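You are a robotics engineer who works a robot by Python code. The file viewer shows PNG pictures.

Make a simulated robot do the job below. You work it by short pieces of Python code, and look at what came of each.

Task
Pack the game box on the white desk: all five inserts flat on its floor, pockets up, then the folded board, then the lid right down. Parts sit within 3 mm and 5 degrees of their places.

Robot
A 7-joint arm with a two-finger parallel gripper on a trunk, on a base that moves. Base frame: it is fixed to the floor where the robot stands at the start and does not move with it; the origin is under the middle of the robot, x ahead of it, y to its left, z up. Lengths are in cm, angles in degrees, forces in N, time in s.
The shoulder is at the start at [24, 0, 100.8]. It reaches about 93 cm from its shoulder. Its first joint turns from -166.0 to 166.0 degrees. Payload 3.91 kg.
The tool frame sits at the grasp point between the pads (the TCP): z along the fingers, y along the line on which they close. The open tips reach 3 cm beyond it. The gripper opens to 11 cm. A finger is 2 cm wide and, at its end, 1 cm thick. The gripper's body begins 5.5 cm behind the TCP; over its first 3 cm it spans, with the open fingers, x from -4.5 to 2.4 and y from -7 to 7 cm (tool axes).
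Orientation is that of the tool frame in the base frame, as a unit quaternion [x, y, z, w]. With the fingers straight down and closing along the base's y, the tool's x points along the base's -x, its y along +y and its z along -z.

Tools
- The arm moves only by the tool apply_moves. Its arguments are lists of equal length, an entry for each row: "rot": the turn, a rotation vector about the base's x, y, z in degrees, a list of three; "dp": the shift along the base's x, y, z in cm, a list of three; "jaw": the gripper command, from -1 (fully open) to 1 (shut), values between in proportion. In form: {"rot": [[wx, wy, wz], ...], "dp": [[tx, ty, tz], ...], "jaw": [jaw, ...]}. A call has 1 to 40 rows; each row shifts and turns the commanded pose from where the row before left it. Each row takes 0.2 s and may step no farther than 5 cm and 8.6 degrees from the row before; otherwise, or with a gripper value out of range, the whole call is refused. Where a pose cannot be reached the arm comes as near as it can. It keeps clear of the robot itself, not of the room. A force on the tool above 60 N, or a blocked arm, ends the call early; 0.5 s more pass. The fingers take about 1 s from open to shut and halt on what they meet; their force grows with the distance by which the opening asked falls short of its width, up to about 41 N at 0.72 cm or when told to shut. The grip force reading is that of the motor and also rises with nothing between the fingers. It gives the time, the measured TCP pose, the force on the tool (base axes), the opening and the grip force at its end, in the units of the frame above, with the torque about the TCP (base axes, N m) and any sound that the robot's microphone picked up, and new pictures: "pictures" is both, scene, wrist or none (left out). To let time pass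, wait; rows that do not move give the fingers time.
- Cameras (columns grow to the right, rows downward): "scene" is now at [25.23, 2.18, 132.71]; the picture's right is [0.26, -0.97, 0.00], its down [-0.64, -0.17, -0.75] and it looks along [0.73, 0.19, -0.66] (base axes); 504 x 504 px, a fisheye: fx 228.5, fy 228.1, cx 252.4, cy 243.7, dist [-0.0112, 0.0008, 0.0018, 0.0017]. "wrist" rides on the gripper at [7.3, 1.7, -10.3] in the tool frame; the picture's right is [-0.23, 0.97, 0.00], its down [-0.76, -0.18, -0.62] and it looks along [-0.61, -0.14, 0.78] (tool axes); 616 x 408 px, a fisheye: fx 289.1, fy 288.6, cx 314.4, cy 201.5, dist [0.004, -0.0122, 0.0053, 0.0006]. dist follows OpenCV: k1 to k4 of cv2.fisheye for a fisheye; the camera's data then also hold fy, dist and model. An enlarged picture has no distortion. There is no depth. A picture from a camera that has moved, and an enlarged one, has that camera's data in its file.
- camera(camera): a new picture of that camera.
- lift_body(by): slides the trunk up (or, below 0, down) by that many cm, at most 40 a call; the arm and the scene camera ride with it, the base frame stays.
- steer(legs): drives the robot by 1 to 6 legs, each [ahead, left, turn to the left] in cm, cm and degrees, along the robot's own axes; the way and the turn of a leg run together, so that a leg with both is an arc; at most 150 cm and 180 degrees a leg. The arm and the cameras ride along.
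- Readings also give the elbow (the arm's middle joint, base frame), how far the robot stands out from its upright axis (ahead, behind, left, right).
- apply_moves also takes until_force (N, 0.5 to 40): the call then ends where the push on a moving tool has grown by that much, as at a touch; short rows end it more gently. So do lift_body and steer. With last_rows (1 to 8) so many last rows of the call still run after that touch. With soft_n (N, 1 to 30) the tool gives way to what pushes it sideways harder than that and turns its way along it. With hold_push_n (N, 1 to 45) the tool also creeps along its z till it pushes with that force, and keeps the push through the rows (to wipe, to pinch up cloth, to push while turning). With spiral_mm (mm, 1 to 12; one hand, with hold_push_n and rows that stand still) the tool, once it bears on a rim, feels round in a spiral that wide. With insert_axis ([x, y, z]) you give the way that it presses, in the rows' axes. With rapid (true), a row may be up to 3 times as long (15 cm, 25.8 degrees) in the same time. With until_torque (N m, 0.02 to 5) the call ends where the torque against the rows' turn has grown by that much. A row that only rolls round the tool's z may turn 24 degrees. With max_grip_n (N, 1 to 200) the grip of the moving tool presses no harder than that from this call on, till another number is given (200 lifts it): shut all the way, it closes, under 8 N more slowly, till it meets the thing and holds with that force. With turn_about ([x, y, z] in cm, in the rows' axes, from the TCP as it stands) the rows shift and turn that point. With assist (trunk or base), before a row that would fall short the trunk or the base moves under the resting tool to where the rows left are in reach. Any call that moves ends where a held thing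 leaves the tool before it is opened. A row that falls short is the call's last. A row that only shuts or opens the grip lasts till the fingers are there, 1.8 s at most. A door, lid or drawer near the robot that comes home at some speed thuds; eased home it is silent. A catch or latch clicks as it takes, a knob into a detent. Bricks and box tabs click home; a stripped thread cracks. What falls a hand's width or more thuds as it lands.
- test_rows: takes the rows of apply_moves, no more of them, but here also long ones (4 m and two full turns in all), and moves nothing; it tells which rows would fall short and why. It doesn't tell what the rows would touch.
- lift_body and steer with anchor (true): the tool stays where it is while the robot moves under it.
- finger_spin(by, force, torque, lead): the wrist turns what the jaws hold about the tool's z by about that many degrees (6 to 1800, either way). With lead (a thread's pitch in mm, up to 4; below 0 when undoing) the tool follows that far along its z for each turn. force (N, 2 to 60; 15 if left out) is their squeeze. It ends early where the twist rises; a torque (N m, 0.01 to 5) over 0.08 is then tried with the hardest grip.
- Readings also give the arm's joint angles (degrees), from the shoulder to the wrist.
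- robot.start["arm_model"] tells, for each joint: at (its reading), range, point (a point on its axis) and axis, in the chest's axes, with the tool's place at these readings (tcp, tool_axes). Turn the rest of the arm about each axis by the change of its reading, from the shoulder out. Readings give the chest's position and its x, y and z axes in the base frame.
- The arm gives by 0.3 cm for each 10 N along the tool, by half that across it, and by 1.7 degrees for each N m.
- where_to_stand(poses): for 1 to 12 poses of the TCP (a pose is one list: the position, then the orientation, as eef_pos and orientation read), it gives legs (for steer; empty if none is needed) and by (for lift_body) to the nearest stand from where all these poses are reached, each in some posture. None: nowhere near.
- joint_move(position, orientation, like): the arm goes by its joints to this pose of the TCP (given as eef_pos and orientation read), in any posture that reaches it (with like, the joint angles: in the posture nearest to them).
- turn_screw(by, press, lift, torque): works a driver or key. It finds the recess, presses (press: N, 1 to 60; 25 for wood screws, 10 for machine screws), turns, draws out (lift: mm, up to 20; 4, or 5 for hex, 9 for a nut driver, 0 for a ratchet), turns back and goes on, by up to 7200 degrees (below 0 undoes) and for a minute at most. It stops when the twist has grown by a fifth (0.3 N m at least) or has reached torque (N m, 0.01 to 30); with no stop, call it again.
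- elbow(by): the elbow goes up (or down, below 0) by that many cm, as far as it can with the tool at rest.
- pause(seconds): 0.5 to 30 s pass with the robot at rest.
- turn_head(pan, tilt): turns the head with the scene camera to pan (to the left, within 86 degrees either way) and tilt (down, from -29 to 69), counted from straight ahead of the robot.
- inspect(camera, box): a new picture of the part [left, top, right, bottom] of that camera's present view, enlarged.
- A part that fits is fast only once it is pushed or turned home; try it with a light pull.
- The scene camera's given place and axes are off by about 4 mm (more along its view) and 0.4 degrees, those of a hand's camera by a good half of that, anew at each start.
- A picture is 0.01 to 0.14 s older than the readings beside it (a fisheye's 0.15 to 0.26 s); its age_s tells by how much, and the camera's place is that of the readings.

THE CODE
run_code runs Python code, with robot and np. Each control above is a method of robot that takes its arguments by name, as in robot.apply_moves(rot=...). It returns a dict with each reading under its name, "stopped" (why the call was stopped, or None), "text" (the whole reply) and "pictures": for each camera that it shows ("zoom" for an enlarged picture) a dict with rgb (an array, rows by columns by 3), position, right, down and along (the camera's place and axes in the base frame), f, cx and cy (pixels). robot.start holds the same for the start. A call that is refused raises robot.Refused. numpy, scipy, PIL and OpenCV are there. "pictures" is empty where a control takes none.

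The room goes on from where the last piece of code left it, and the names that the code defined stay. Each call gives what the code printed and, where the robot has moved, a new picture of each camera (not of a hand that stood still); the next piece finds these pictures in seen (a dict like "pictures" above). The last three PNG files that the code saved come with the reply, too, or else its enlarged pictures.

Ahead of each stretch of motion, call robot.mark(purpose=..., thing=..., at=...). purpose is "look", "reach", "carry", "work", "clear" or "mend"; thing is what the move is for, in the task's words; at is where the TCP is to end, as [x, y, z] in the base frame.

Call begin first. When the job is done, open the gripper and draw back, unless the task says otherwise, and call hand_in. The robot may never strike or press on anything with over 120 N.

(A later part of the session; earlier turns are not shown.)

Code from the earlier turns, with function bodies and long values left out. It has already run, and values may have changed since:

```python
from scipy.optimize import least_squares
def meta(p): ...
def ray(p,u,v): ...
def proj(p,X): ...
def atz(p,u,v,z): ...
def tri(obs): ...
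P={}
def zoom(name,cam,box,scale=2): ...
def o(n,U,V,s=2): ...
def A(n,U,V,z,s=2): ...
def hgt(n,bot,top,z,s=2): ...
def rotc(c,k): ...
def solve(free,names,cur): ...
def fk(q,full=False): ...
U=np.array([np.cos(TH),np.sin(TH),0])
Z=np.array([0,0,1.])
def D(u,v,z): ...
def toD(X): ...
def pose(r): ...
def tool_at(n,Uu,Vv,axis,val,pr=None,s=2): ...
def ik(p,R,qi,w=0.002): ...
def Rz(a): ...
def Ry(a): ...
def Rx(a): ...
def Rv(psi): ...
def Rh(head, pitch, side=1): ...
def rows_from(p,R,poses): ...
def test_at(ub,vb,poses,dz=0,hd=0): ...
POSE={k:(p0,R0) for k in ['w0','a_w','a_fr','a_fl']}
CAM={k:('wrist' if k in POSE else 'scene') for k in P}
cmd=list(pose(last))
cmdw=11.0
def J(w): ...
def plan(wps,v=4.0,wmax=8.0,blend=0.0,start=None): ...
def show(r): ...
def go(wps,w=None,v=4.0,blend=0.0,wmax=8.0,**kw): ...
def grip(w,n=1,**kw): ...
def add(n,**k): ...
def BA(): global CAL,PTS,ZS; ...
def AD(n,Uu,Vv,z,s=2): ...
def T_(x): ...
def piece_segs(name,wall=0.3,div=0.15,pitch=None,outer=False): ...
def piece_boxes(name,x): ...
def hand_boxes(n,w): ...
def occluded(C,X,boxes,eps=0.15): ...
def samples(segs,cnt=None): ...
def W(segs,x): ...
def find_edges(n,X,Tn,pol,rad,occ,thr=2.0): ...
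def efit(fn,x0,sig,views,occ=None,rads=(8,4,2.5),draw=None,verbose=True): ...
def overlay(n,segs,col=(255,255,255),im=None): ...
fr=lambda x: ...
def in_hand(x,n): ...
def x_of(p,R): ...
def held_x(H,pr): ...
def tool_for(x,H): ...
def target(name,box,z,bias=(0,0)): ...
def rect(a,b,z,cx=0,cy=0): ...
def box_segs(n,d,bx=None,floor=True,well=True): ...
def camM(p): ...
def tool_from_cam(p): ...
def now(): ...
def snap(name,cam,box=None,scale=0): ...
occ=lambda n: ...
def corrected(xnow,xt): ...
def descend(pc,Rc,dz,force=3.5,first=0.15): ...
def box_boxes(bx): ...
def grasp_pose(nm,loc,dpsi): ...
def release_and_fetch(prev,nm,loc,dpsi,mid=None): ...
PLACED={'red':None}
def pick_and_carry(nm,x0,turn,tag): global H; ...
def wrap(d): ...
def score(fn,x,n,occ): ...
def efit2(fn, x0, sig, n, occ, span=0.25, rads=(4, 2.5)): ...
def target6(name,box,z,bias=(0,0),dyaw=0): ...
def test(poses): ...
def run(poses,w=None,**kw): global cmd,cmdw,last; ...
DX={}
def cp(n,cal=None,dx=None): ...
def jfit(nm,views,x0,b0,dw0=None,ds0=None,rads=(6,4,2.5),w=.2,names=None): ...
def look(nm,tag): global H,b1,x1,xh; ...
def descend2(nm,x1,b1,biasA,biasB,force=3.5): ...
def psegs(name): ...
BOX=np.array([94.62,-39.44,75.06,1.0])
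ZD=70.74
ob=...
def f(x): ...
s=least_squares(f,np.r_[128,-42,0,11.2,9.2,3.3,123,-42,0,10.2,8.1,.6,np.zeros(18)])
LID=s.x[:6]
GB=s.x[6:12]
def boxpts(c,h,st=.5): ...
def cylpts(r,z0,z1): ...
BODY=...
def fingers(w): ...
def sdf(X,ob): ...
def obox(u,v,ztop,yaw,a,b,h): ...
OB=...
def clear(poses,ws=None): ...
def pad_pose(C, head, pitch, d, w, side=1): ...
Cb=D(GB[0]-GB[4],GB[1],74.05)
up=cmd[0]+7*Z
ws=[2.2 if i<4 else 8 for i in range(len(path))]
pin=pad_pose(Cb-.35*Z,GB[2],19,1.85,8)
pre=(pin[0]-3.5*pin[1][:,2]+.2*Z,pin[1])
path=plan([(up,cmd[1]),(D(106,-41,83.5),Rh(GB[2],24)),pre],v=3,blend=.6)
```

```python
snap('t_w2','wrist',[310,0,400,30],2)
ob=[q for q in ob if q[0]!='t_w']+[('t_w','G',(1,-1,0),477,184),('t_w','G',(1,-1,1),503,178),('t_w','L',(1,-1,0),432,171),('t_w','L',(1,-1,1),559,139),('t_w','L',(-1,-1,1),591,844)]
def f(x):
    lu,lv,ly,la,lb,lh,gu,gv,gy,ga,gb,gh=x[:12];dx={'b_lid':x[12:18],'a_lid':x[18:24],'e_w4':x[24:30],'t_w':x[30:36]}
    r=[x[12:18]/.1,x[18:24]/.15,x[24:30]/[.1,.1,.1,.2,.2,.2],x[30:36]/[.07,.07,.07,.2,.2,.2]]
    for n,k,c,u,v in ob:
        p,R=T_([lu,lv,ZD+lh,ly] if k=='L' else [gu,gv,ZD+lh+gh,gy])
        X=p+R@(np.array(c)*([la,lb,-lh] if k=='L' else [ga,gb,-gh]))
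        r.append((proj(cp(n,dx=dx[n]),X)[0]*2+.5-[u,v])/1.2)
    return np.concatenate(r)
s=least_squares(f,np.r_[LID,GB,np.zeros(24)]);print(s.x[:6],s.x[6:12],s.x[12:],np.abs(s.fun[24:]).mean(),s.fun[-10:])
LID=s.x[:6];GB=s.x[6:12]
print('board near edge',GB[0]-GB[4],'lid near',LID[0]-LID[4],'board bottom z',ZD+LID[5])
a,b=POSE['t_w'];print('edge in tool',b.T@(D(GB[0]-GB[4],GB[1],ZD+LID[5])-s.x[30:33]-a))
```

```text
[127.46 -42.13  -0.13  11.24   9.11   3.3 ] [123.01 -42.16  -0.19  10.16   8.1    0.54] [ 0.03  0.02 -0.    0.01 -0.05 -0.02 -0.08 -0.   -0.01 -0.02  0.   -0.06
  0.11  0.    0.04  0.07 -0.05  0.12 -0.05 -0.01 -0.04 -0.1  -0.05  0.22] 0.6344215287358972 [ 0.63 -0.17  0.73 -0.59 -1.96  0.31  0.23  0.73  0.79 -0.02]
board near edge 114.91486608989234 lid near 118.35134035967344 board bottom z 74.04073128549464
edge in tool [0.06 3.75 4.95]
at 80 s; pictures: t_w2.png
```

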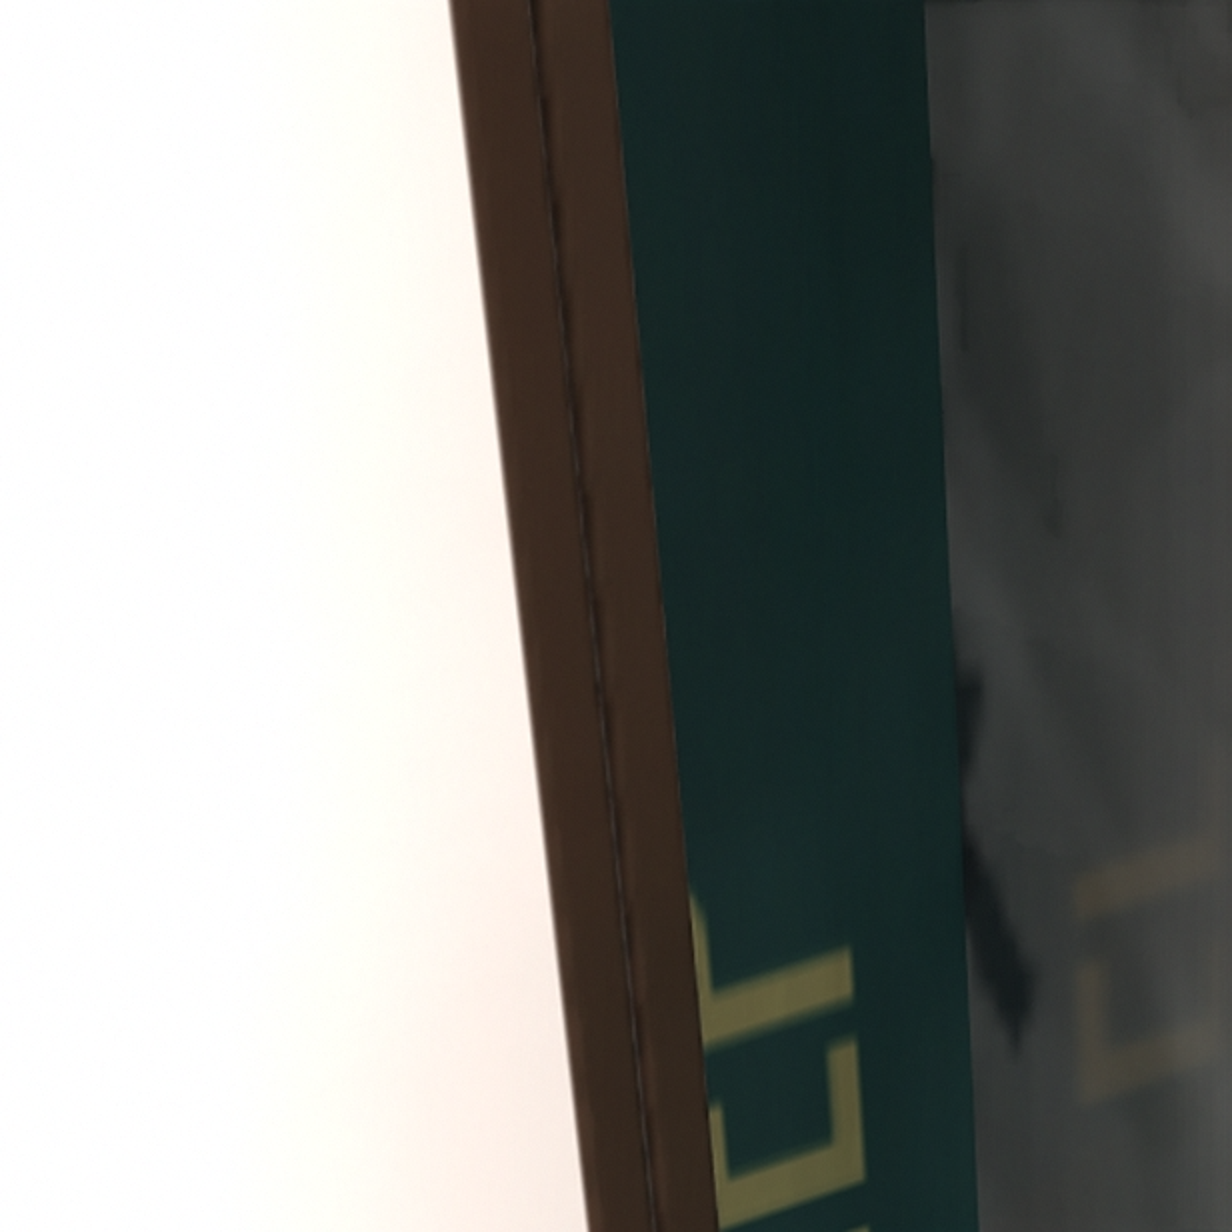

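```python
Cb=D(GB[0]-GB[4]+.05,GB[1],74.04)
pin=(cmd[0]+cmd[1]@np.array([0,0.08,3.8]),cmd[1])
print(toD(pin[0]),toD(pad_pose(Cb-.35*Z,GB[2],19,1.85,8)[0]))
go([pin],v=1.2)
robot.mark(purpose='reach',thing='folded board',at=pad_pose(Cb+D(.88,0,5.35),GB[2],19,1.85,.54)[0].tolist())
ps=[];ws=[]
for s_ in [.06,.18,.34,.5,.66,.8,.92,1.0]:
    al=np.radians(19*s_);w=8+(0.54-8)*s_
    ps.append(pad_pose(Cb+D(16.2*(1-np.cos(al)),0,16.2*np.sin(al)+.1*s_),GB[2],19,1.85,w));ws.append(max(w,1.1))
ps+= [ps[-1]]*2;ws+=[0,0]
OB.pop('board');clear(ps,ws)
run(ps,ws)
snap('u_s','scene',[265,205,355,295],2);snap('u_w','wrist',[110,0,510,300],2);
```

```text
[115.23 -42.14  77.88] [115.18 -42.16  77.85]
t 81.1 stop None | uvz [115.21 -42.04  77.83] err [-0.02  0.1  -0.05] rerr [ 0.06  0.25 -0.02] F [-0.39  0.43 -0.8 ] T [0.02 0.   0.02] w 8.0 gf 0.1 q [52.9, 78.6, -101.6, 87.5, 12.1, -21.0, -17.6] elb [ 61.72 -50.9   93.  ] chest [39.72, -5.0, 100.62]
    joints allow a turn about the tool's z of [290.0, -250.0]
{('body', 'box'): (1.48, 0), ('fing', 'desk'): (2.08, 0), ('fing', 'lid'): (1.41, 0)}
t 83.5 stop None | uvz [114.79 -42.16  80.21] err [-0.06 -0.01  0.17] rerr [ 0.08  0.07 -0.08] F [ 0.05  0.51 -1.  ] T [-0.01 -0.07  0.03] w 0.52 gf 40.4 q [53.8, 81.4, -101.5, 89.8, 14.3, -22.0, -17.4] elb [ 61.41 -51.43  94.57] chest [39.72, -5.01, 100.62]
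    mean force [-0.09, 0.09, 0.35]
    joints allow a turn about the tool's z of [290.0, -250.0]
at 84 s; pictures: scene, wrist, u_s.png, u_w.png
```

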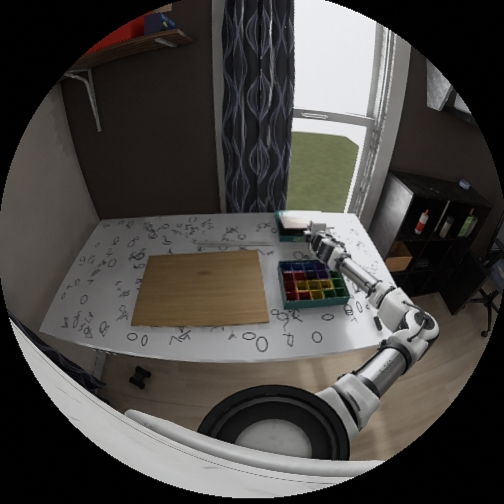

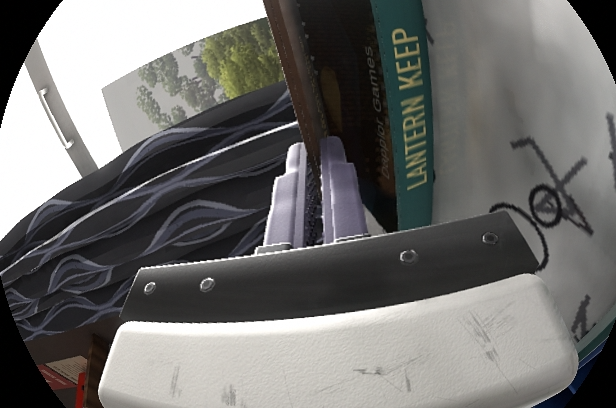

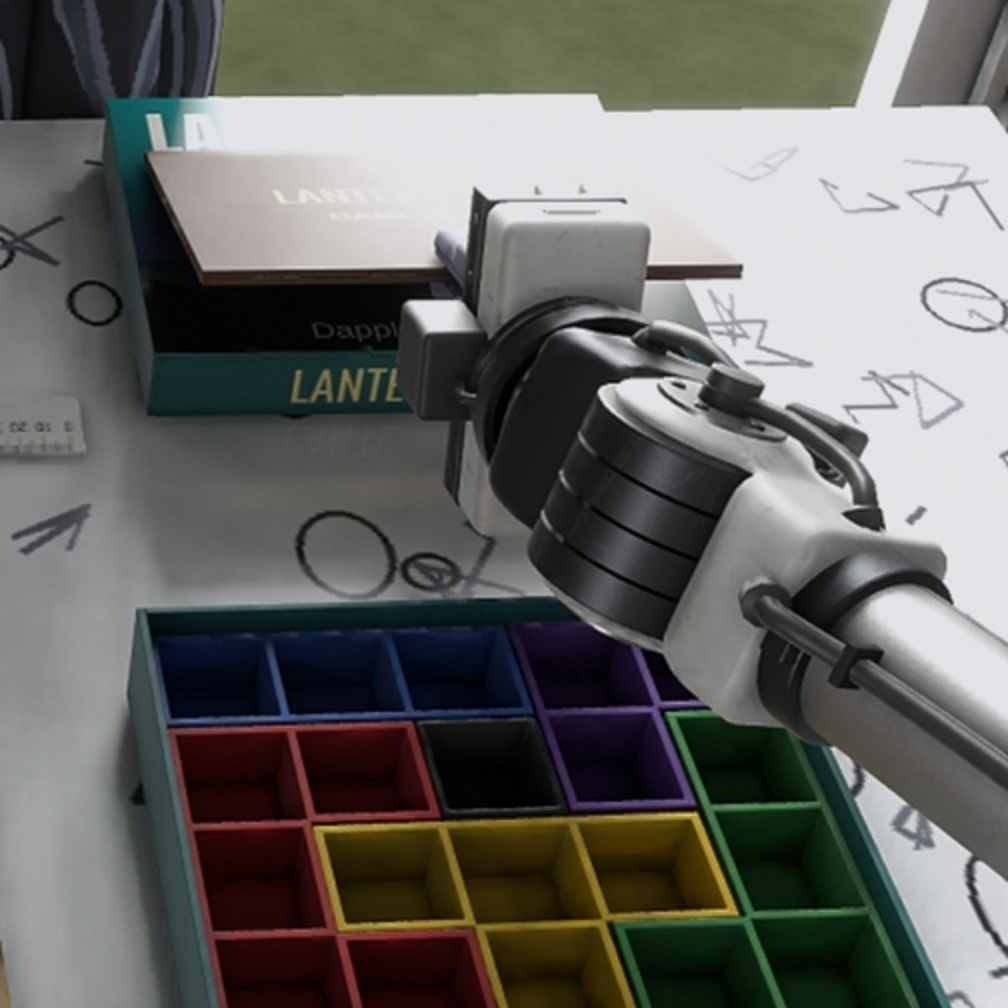

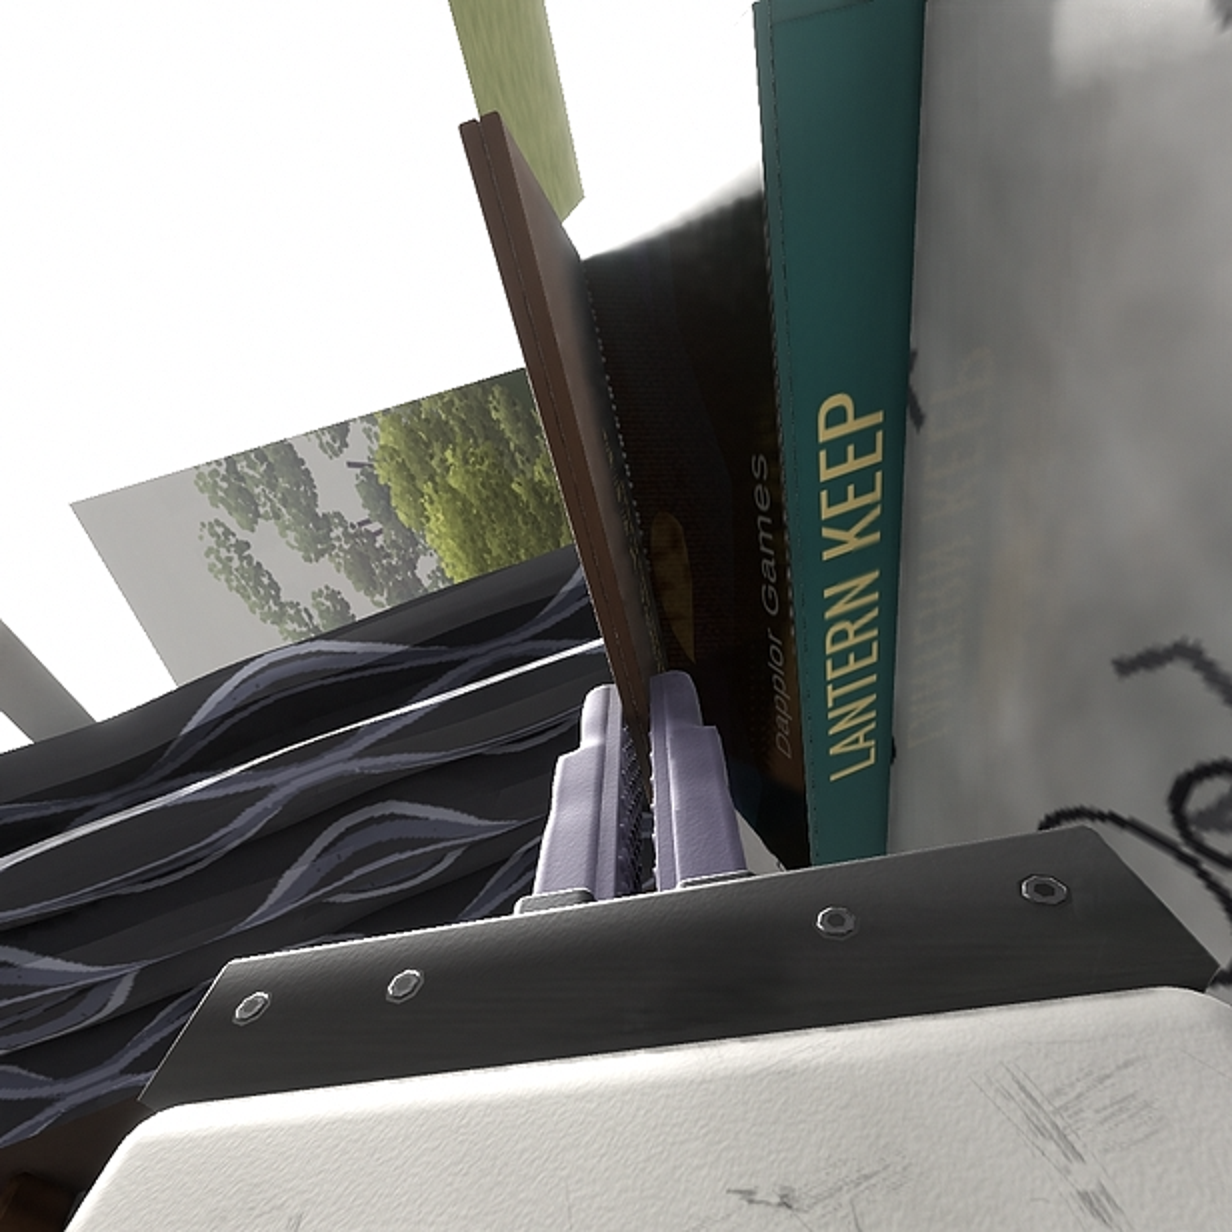

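```python
GD=np.array([10.16,8.1,.56])
def ptfit(ob,x0s,dims,free):
    # ob: (view,obj,corner,u,v); x0s: obj->pose6; free: obj->sigmas
    ks=list(x0s);vs=sorted({CAM[q[0]] for q in ob})
    sg=np.r_[np.concatenate([free[k] for k in ks]),np.concatenate([[.1,.1,.1,.08,.08,.08] if v=='scene' else [.07,.07,.07,.2,.2,.2] for v in vs])]
    x0=np.r_[np.concatenate([x0s[k] for k in ks]),np.zeros(6*len(vs))]
    def f(y):
        x=(x0+y*sg).reshape(-1,6);r=[y]
        for n,k,c,u,v in ob:
            p,R=T_(x[ks.index(k)]);X=p+R@(np.array(c)*dims[k]*[1,1,-1])
            r.append((proj(cp(n,dx=x[len(ks)+vs.index(CAM[n])]),X)[0]*2+.5-[u,v])/1.3)
        return np.concatenate(r)
    s=least_squares(f,np.zeros(len(x0)));x=(x0+s.x*sg).reshape(-1,6)
    print('res',np.round(s.fun[len(x0):].reshape(-1,2)*1.3,1).tolist());print(dict(zip(ks+vs,x)))
    for n in {q[0] for q in ob}: DX[n]=x[len(ks)+vs.index(CAM[n])]
    return dict(zip(ks,x))
HG=(np.array([0,-.28,9.25]),np.array([[1,0,0],[0,0,-1],[0,1,0.]]))
r=ptfit([('u_s','G',(-1,-1,0),201,271),('u_s','G',(-1,-1,1),201,282),('u_s','G',(1,-1,0),743,264),('u_s','G',(1,-1,1),741,277),('u_s','G',(-1,1,0),146,152),('u_w','G',(1,-1,0),459,126),('u_w','G',(1,-1,1),497,111),('u_w','G',(1,1,1),582,262)],{'G':held_x(HG,cmd)},{'G':GD},{'G':[1,1,1,2,2,2]})
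p,R=T_(r['G']);HG=(cmd[1].T@(p-cmd[0]),cmd[1].T@R);print(HG)
pB,RB=T_(BOX)
def board_pose(tilt,yfar,zfar,x=0):
    R=RB@Rx(-tilt);return x_of(pB+RB@np.array([x,yfar,zfar])-R@np.array([0,8.1,-.56]),R)
pt,Rt=tool_for(board_pose(14.5,7.9,0.0),HG);print(toD(pt))
path=plan([(cmd[0]+3.5*Z-1*U,cmd[1]),(pt+2.5*Z,Rt),(pt,Rt)],v=2.8,blend=.4)
clear(path)
print([toD(T_(held_x(HG,q))[0]+T_(held_x(HG,q))[1]@np.array([0,8.1,-.56]))[[0,2]].round(1).tolist() for q in path])
Cn=pB+RB@np.array([0,-7.9,1.55])
assert test(path+[pad_pose(Cn,1,14.5,1.85,3.5),pad_pose(Cn,1,45,1.85,3.5),pad_pose(Cn-2.5*U,1,45,0,3.5)])
robot.mark(purpose='carry',thing='folded board',at=(pt-Z).tolist())
run(path)
snap('v_s','scene',[268,235,362,329],2);snap('v_w','wrist',[150,0,560,300],2);
```

```text
res [[1.4, -1.4], [0.6, 1.8], [0.1, -0.6], [-0.0, 0.6], [-1.9, -0.4], [-1.1, 0.2], [1.1, 0.3], [-0.1, -1.2]]
{'G': array([123.66, -42.18,  77.3 ,  -0.08,   0.07,  18.72]), 'scene': array([-0.01, -0.08,  0.  , -0.03,  0.  , -0.02]), 'wrist': array([ 0.  ,  0.04, -0.  , -0.1 ,  0.02, -0.24])}
(array([-0.  , -0.27,  9.22]), array([[ 1., -0.,  0.],
       [ 0., -0., -1.],
       [ 0.,  1., -0.]]))
[ 85.83 -39.58  79.72]
{('fing', 'box'): (2.93, 13)}
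[[130.8, 75.2], [130.0, 77.1], [127.7, 77.7], [125.0, 77.6], [122.3, 77.6], [119.6, 77.6], [116.9, 77.6], [114.2, 77.6], [111.5, 77.6], [108.8, 77.6], [106.0, 77.6], [103.5, 77.4], [102.6, 76.1], [102.5, 75.1]]
every row is in reach
t 86.7 stop None | uvz [ 85.78 -39.63  79.79] err [-0.05 -0.05  0.07] rerr [0.35 0.24 0.18] F [-0.68 -0.53 -1.1 ] T [-0.    0.13  0.02] w 0.51 gf 41.1 q [103.1, 76.1, -115.4, 137.6, -2.9, -22.8, -21.2] elb [ 31.82 -50.69  90.24] chest [39.74, -5.01, 100.64]
    joints allow a turn about the tool's z of [100.0, -230.0]
at 87 s; pictures: scene, wrist, v_s.png, v_w.png
```

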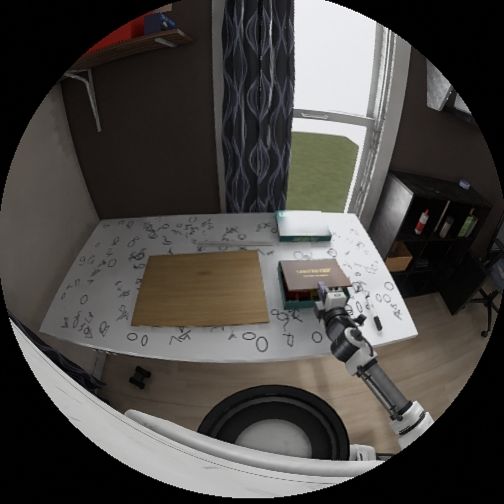

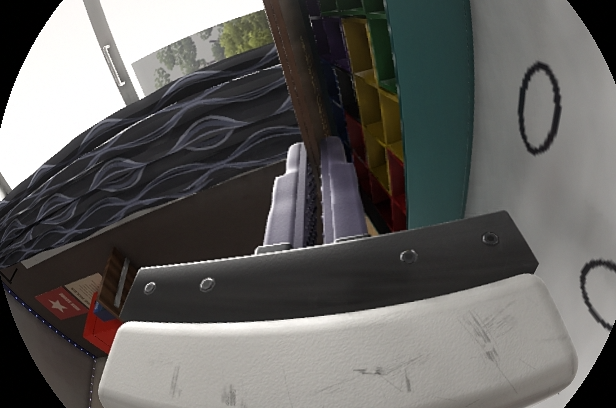

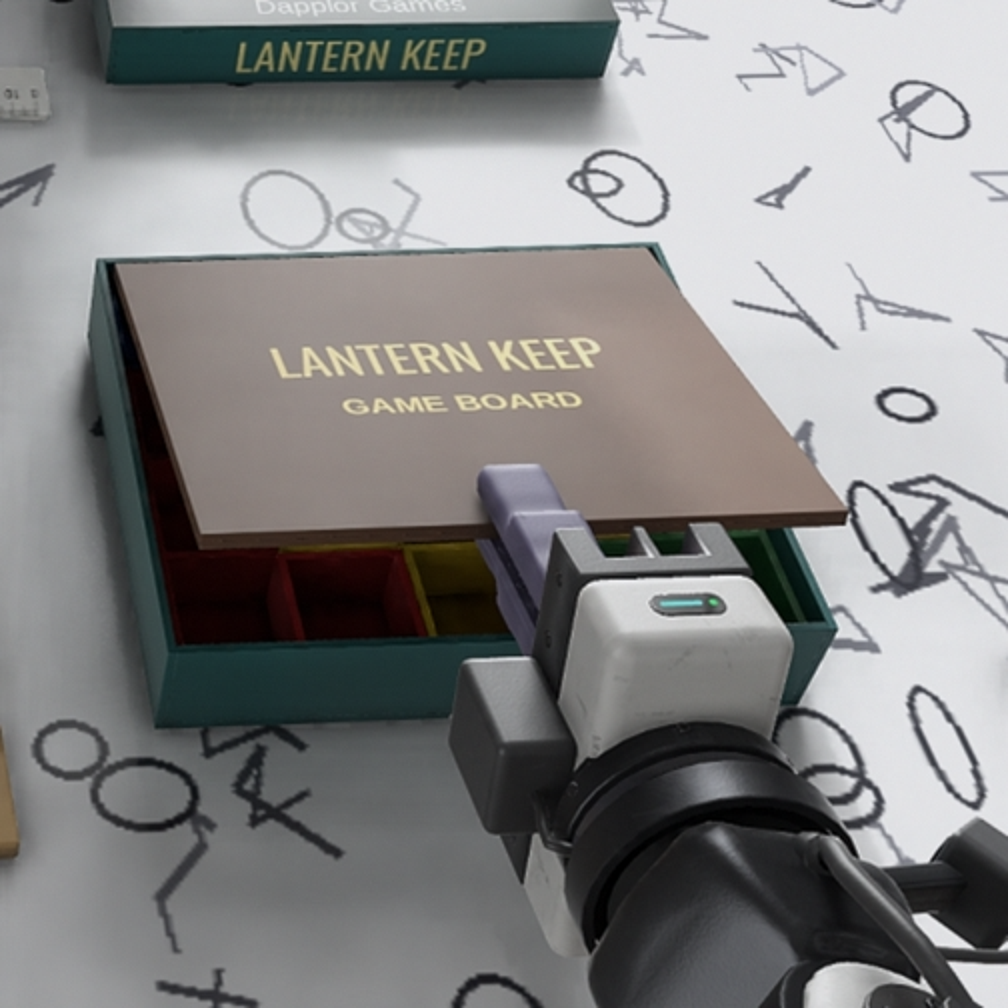

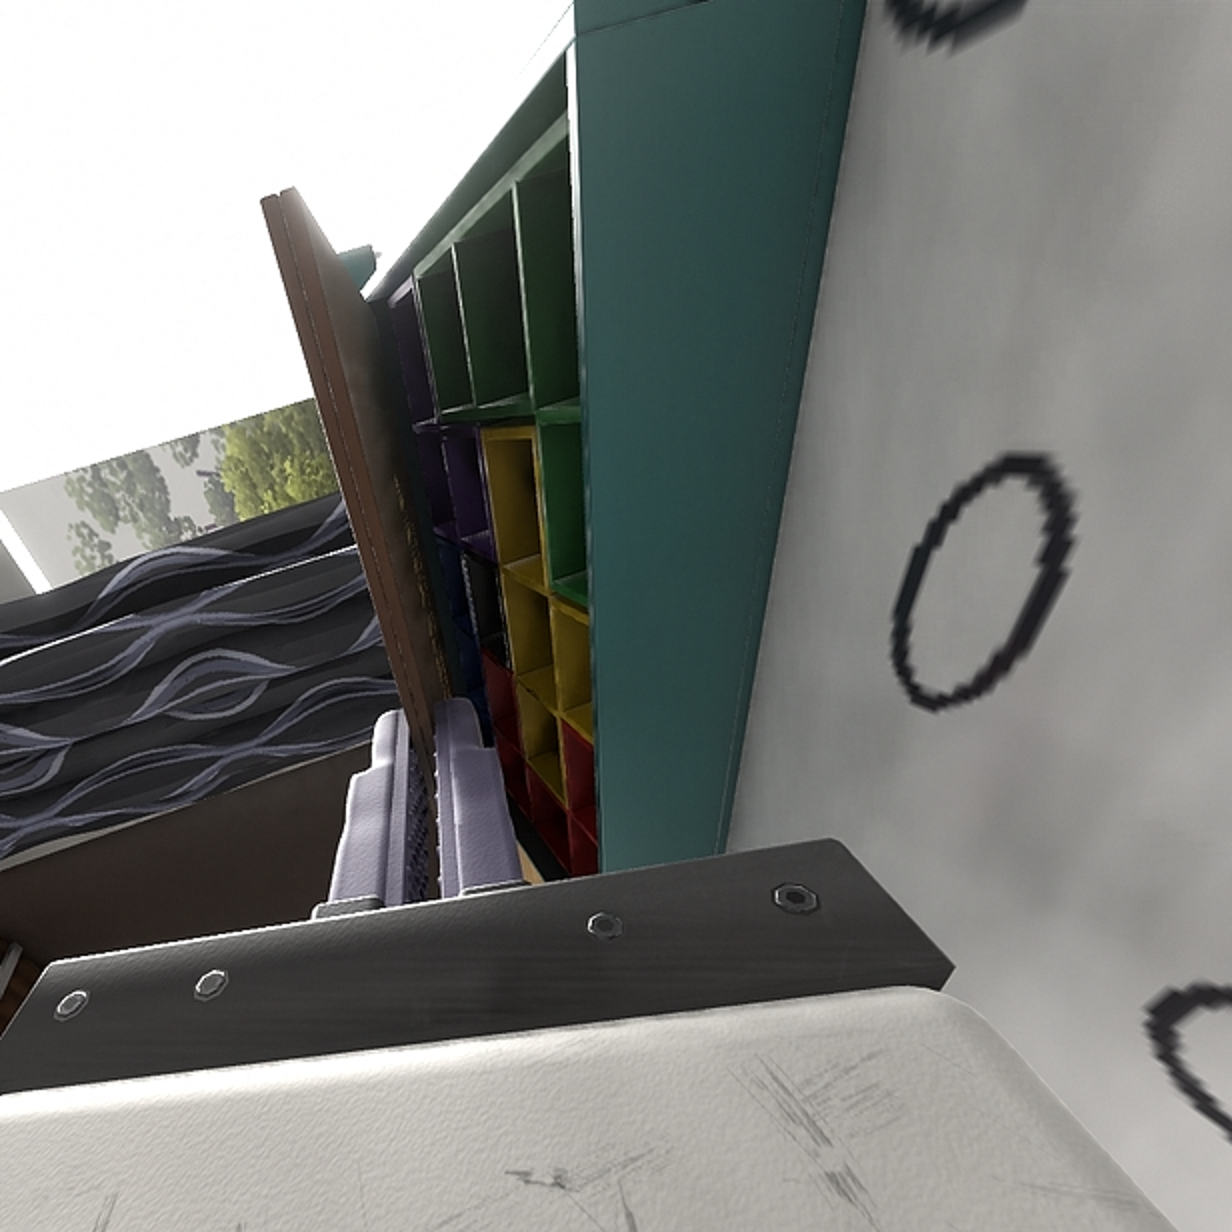

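```python
BDm=np.array([10.85,8.75,4.33])
r=ptfit([('v_s','G',(-1,-1,0),200,534),('v_s','G',(-1,-1,1),198,549),('v_s','G',(1,-1,0),850,511),('v_s','G',(1,-1,1),845,525),('v_s','G',(-1,1,0),115,264),('v_s','G',(1,1,0),651,248),
('v_w','G',(1,-1,0),261,201),('v_w','G',(1,-1,1),294,186),('v_w','G',(1,1,1),367,302),
('v_s','B',(-1,1,0),97,259),('v_s','B',(1,1,0),658,242),('v_s','B',(-1,-1,0),168,651),('v_s','B',(-1,-1,1),156,729),('v_s','B',(1,-1,0),838,627)],{'G':held_x(HG,cmd),'B':np.r_[BOX,0,0]},{'G':GD,'B':BDm},{'G':[.15,.15,.1,.5,.5,1],'B':[.1,.1,.05,.2,.01,.01]})
def rel(xa,xb,pts):
    p,R=T_(xa);q,Q=T_(xb);return (p+np.array(pts)@R.T-q)@Q
print(rel(r['G'],r['B'],[(-10.16,8.1,-.56),(10.16,8.1,-.56),(-10.16,-8.1,-.56),(10.16,-8.1,-.56)]))
```

```text
res [[-1.7, 0.3], [-0.8, -0.2], [-1.1, 0.2], [0.3, 0.7], [3.8, -0.3], [0.0, -1.2], [-1.9, -1.1], [1.0, 0.1], [2.2, 2.8], [-0.6, -0.8], [-0.2, -0.6], [0.5, 1.6], [-0.8, -1.1], [1.0, 0.9]]
{'G': array([ 94.94, -39.43,  77.58,   0.69,  -0.56,  14.92]), 'B': array([ 94.74, -39.44,  75.06,   0.97,  -0.  ,   0.  ]), 'scene': array([-0.06,  0.02,  0.01,  0.02, -0.04, -0.09]), 'wrist': array([-0.05, -0.04,  0.03,  0.16,  0.23,  0.71])}
[[-10.12   7.93  -0.17]
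 [ 10.2    7.84  -0.04]
 [-10.21  -7.73   4.  ]
 [ 10.11  -7.81   4.13]]
at 87 s; pictures: none, as the robot has not moved
```

```python
pB,RB=T_(r['B'])
pc,Rc=corrected(r['G'],board_pose(14.7,8.13,-1.0))
print(toD(pc-cmd[0]));clear([(pc,Rc)],3.5)
go([(pc,Rc)],v=.4)
run([tuple(cmd)]*4,[1.2,2.0,2.8,3.4])
snap('w_s','scene',[268,235,362,329],2);snap('w_w','wrist',[150,0,560,300],2);
```

```text
[ 0.23 -0.05 -0.96]
{('fing', 'box'): (0.28, 0)}
t 87.7 stop None | uvz [ 86.   -39.64  78.81] err [-0.06 -0.01  0.05] rerr [-0.08 -0.42 -0.02] F [-0.71  0.42 -0.5 ] T [-0.2  -0.21 -0.03] w 0.51 gf 41.2 q [103.6, 73.7, -116.5, 136.4, -4.9, -21.9, -21.9] elb [ 31.71 -50.19  89.  ] chest [39.71, -5.01, 100.64]
    joints allow a turn about the tool's z of [100.0, -230.0]
t 89.9 stop None | uvz [ 86.05 -39.58  78.79] err [-0.01  0.05  0.03] rerr [ 0.32  0.12 -0.17] F [ 0.17 -0.47 -1.  ] T [ 0.01 -0.01 -0.02] w 3.47 gf 0.5 q [103.4, 74.1, -116.4, 136.4, -4.2, -22.0, -21.5] elb [ 31.69 -50.13  89.44] chest [39.73, -5.01, 100.64]
    mean force [-0.1, -0.11, -0.31]
    joints allow a turn about the tool's z of [100.0, -230.0]
at 90 s; pictures: scene, wrist, w_s.png, w_w.png
```

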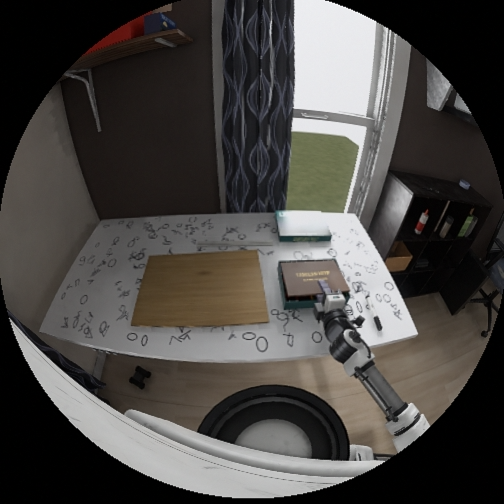

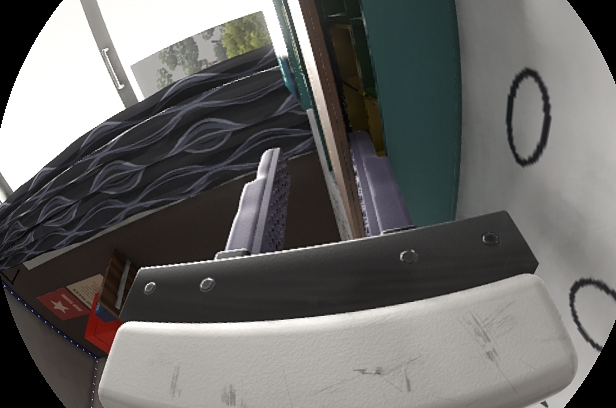

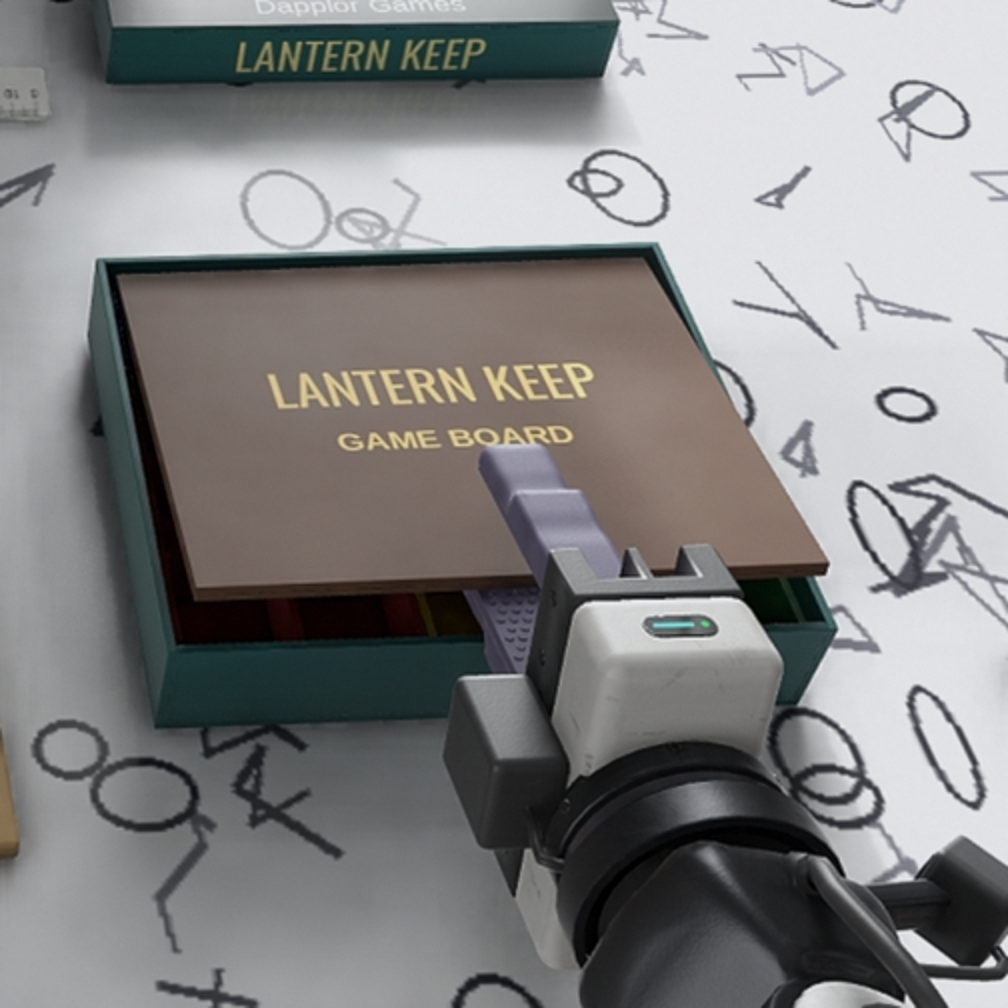

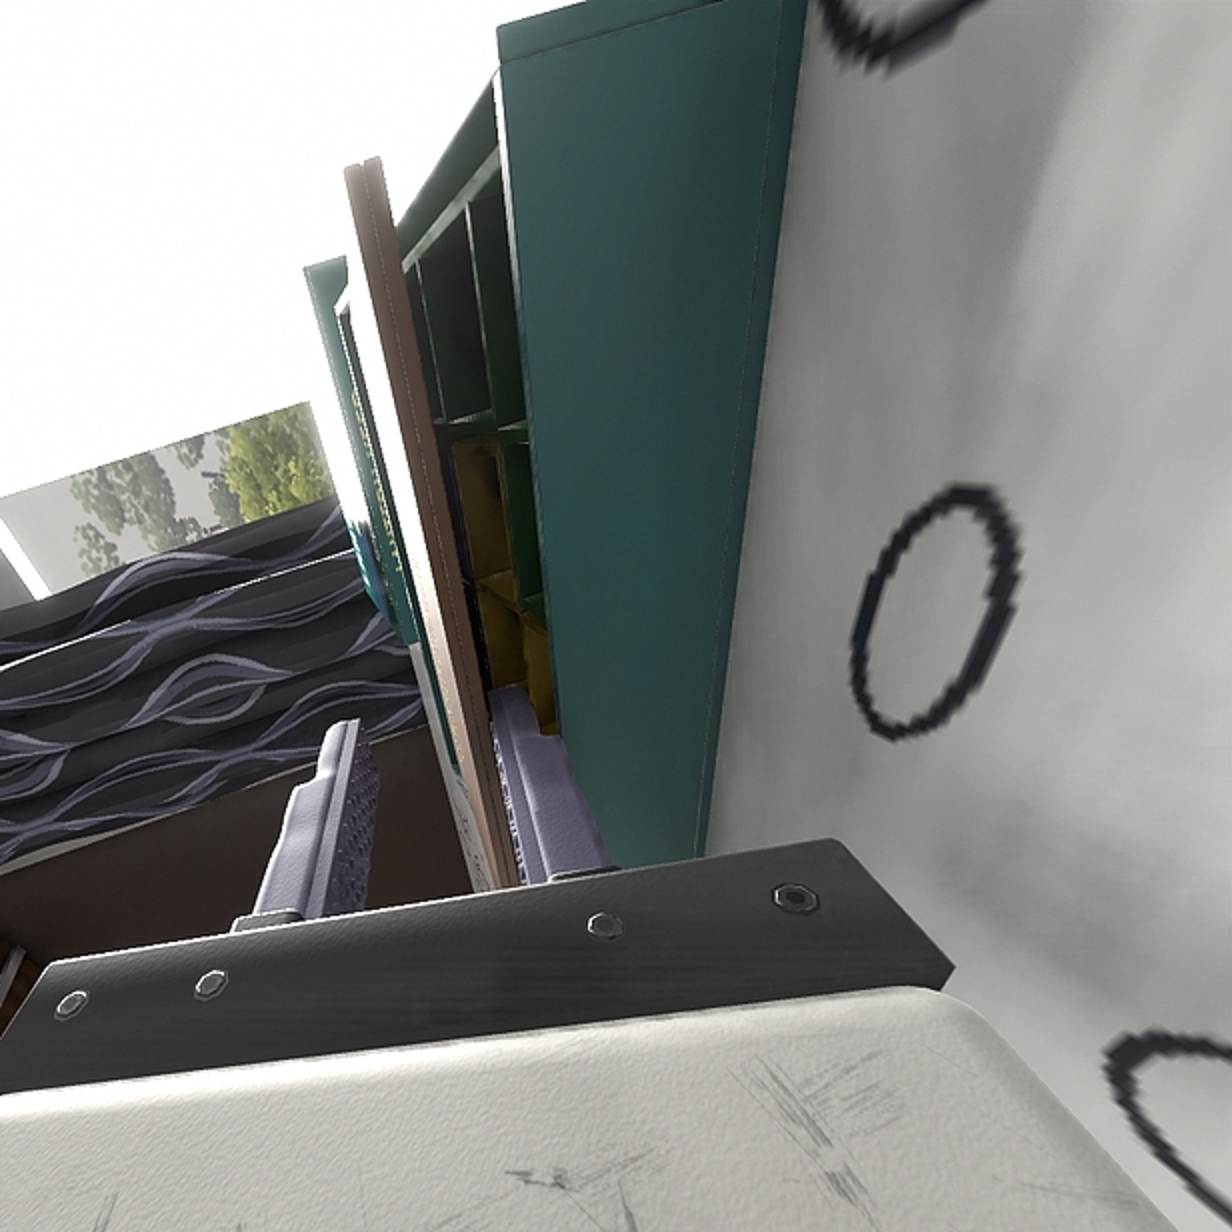

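```python
BOBS=lambda n:[(n,'B',(-1,1,0),97,259),(n,'B',(1,1,0),658,242),(n,'B',(-1,-1,0),168,651),(n,'B',(-1,-1,1),156,729),(n,'B',(1,-1,0),838,627)]
r=ptfit([('w_s','G',(-1,-1,0),196,587),('w_s','G',(-1,-1,1),194,602),('w_s','G',(1,-1,0),831,562),('w_s','G',(1,-1,1),826,576),('w_s','G',(-1,1,0),116,275),('w_s','G',(1,1,0),645,258),
('w_w','G',(1,-1,0),344,168),('w_w','G',(1,-1,1),380,155),('w_w','B',(1,-1,0),497,26)]+BOBS('w_s'),{'G':board_pose(9.5,8.13,-1.03),'B':r['B']},{'G':GD,'B':BDm},{'G':[.3,.3,.1,.5,.1,1],'B':[.1,.1,.05,.2,.01,.01]})
GC=[(-10.16,8.1,-.56),(10.16,8.1,-.56),(-10.16,-8.1,-.56),(10.16,-8.1,-.56)]
print(rel(r['G'],r['B'],GC))
Cn=cmd[0]+cmd[1]@np.array([0,1.72,1.15]);print((Cn-pB)@RB)
ps=[pad_pose(Cn,1.2,a,1.85,3.44) for a in [17,22,28,34,40,44,46]]
clear(ps);print([((q[0]+q[1]@np.array([0,2.72,3])-pB)@RB)[1:] for q in ps])
assert test(ps)
run(ps)
snap('x_s','scene',[268,235,362,329],2);snap('x_w','wrist',[150,0,560,300],2);
```

```text
res [[0.7, 0.8], [1.3, -1.4], [-0.6, 1.2], [0.1, -0.1], [1.7, 0.3], [-1.0, -0.0], [-0.5, 0.3], [0.6, 0.3], [0.6, -0.5], [-1.0, -1.0], [-0.5, -0.8], [-0.0, 1.3], [-1.3, -1.3], [0.7, 0.6]]
{'G': array([ 95.06, -39.55,  75.96,   1.25,  -0.2 ,   8.83]), 'B': array([ 94.85, -39.43,  75.1 ,   1.03,  -0.  ,   0.  ]), 'scene': array([ 0.04, -0.04,  0.02,  0.03, -0.05, -0.02]), 'wrist': array([-0.08,  0.01, -0.13, -0.05,  0.25,  0.03])}
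[[-10.07   8.09  -0.94]
 [ 10.25   8.16  -0.94]
 [-10.01  -7.92   1.55]
 [ 10.31  -7.84   1.55]]
[ 0.03 -8.    1.75]
{('fing', 'box'): (-0.26, 6)}
[array([-6.53,  0.26]), array([-6.66,  0.13]), array([-6.84,  0.  ]), array([-7.03, -0.11]), array([-7.23, -0.2 ]), array([-7.37, -0.25]), array([-7.44, -0.27])]
every row is in reach
t 91.7 stop None | uvz [ 87.13 -39.46  79.02] err [-0.05  0.13  0.19] rerr [ 0.4   0.07 -0.19] F [-0.66 -0.11 -0.6 ] T [ 0.01  0.01 -0.01] w 3.46 gf 1.2 q [79.8, 113.6, -115.0, 134.3, 37.8, -26.3, -16.0] elb [ 46.07 -52.76 113.61] chest [39.72, -5.0, 100.64]
    joints allow a turn about the tool's z of [270.0, -10.0]
at 92 s; pictures: scene, wrist, x_s.png, x_w.png
```

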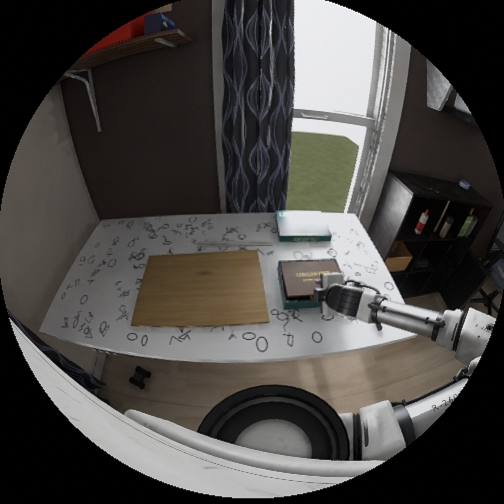

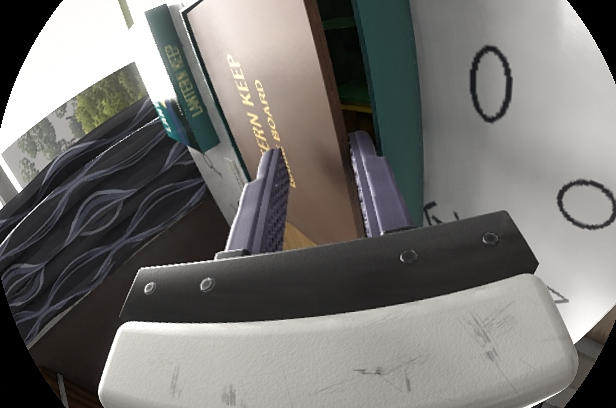

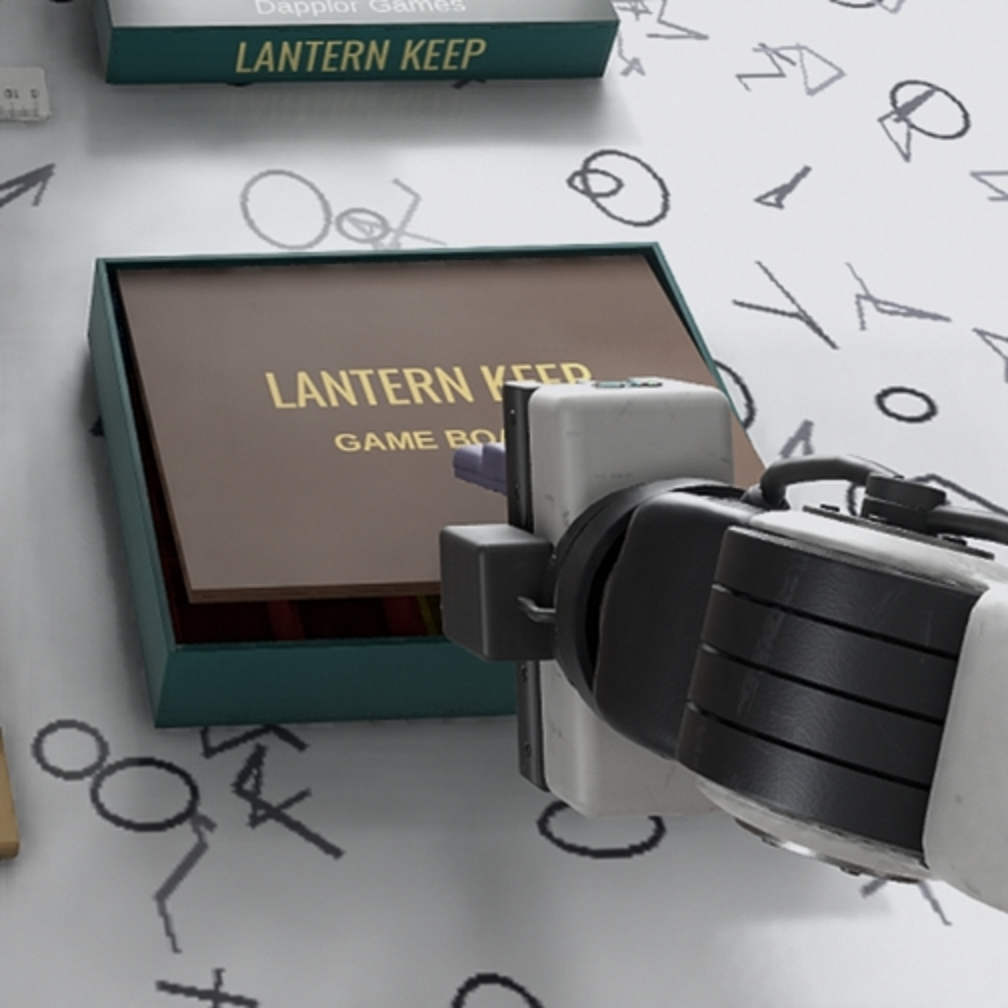

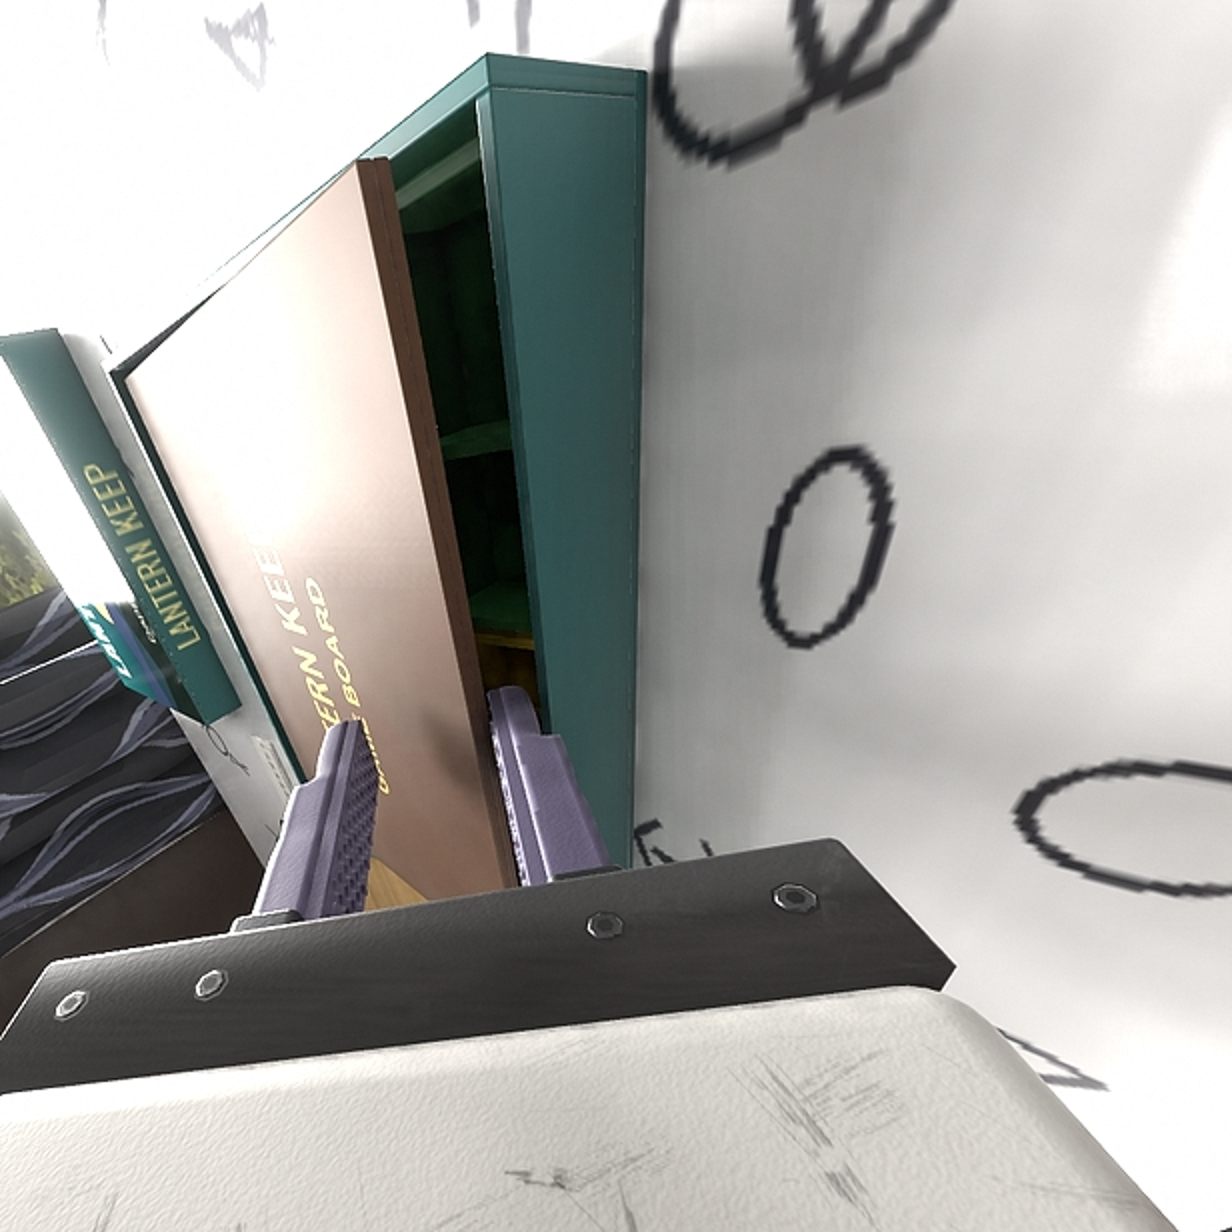

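```python
r=ptfit([('x_s','G',(-1,-1,0),189,589),('x_s','G',(-1,-1,1),187,604),('x_s','G',(-1,1,0),116,269),('x_s','G',(1,1,0),643,254),
('x_w','G',(1,-1,0),356,160),('x_w','G',(1,-1,1),388,156),('x_w','G',(1,1,0),127,375),('x_w','B',(1,-1,0),487,52),('x_w','B',(1,-1,1),648,70)]+BOBS('x_s'),{'G':r['G'],'B':r['B']},{'G':GD,'B':BDm},{'G':[.3,.3,.2,.5,.1,1],'B':[.1,.1,.05,.2,.01,.01]})
print(rel(r['G'],r['B'],GC))
a,b=tool_from_cam(P['x_w']);a=a+DX['x_w'][:3]
p,R=T_(r['G']);print('edge in tool',b.T@(p+R@np.array([0,-8.1,-.56])-a))
pB,RB=T_(r['B']);print('tip',(a+b@np.array([0,1.73,3])-pB)@RB,(a+b@np.array([0,2.65,3])-pB)@RB)
```

```text
res [[1.8, -0.5], [2.4, -3.1], [0.5, 2.3], [-0.2, 1.3], [1.2, -0.1], [0.2, 0.7], [-2.1, 2.1], [2.9, -1.8], [-3.6, 0.3], [-1.4, -1.0], [-0.5, -0.6], [-1.0, 1.4], [-2.1, -1.2], [0.3, 1.1]]
{'G': array([ 95.34, -39.43,  75.82,   0.88,  -0.28,   7.8 ]), 'B': array([ 94.93, -39.35,  75.14,   0.99,  -0.  ,   0.  ]), 'scene': array([ 0.13,  0.  ,  0.05,  0.06, -0.05, -0.01]), 'wrist': array([-0.1 , -0.06, -0.08,  0.2 , -0.57,  0.26])}
[[-10.05   8.38  -1.01]
 [ 10.27   8.34  -0.95]
 [-10.09  -7.67   1.19]
 [ 10.23  -7.71   1.25]]
edge in tool [0.06 1.57 1.99]
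tip [ 0.   -7.11  0.38] [ 0.   -7.77 -0.26]
at 92 s; pictures: none, as the robot has not moved
```

```python
C0=cmd[0]+cmd[1]@np.array([0,1.72,2.0]);print((C0-pB)@RB)
ps=[pad_pose(C0+RB@np.array([-.06*b/.33,-b,z]),1.2,a,1.0,3.44) for a,b,z in [(44,0,.03),(40,0,.07),(35.5,0,.12),(31,.02,.17),(27,.06,.22),(24,.14,.27),(22,.24,.3),(21,.33,.3)]]
clear(ps[-3:])
robot.mark(purpose='carry',thing='folded board',at=ps[-1][0].tolist())
run(ps)
snap('y_s','scene',[268,235,362,329],2);snap('y_w','wrist',[150,0,560,300],2);
```

```text
[ 0.11 -7.61  1.06]
{('fing', 'box'): (0.11, 0)}
t 93.7 stop None | uvz [ 85.66 -39.58  78.99] err [-0.09 -0.02  0.17] rerr [ 0.22  0.13 -0.1 ] F [-0.32 -0.01 -1.3 ] T [-0.01  0.    0.02] w 3.47 gf 0.9 q [99.4, 82.2, -115.2, 137.9, 2.6, -25.9, -19.9] elb [ 33.7  -52.16  94.42] chest [39.73, -5.01, 100.64]
    joints allow a turn about the tool's z of [290.0, -230.0]
at 94 s; pictures: scene, wrist, y_s.png, y_w.png
```

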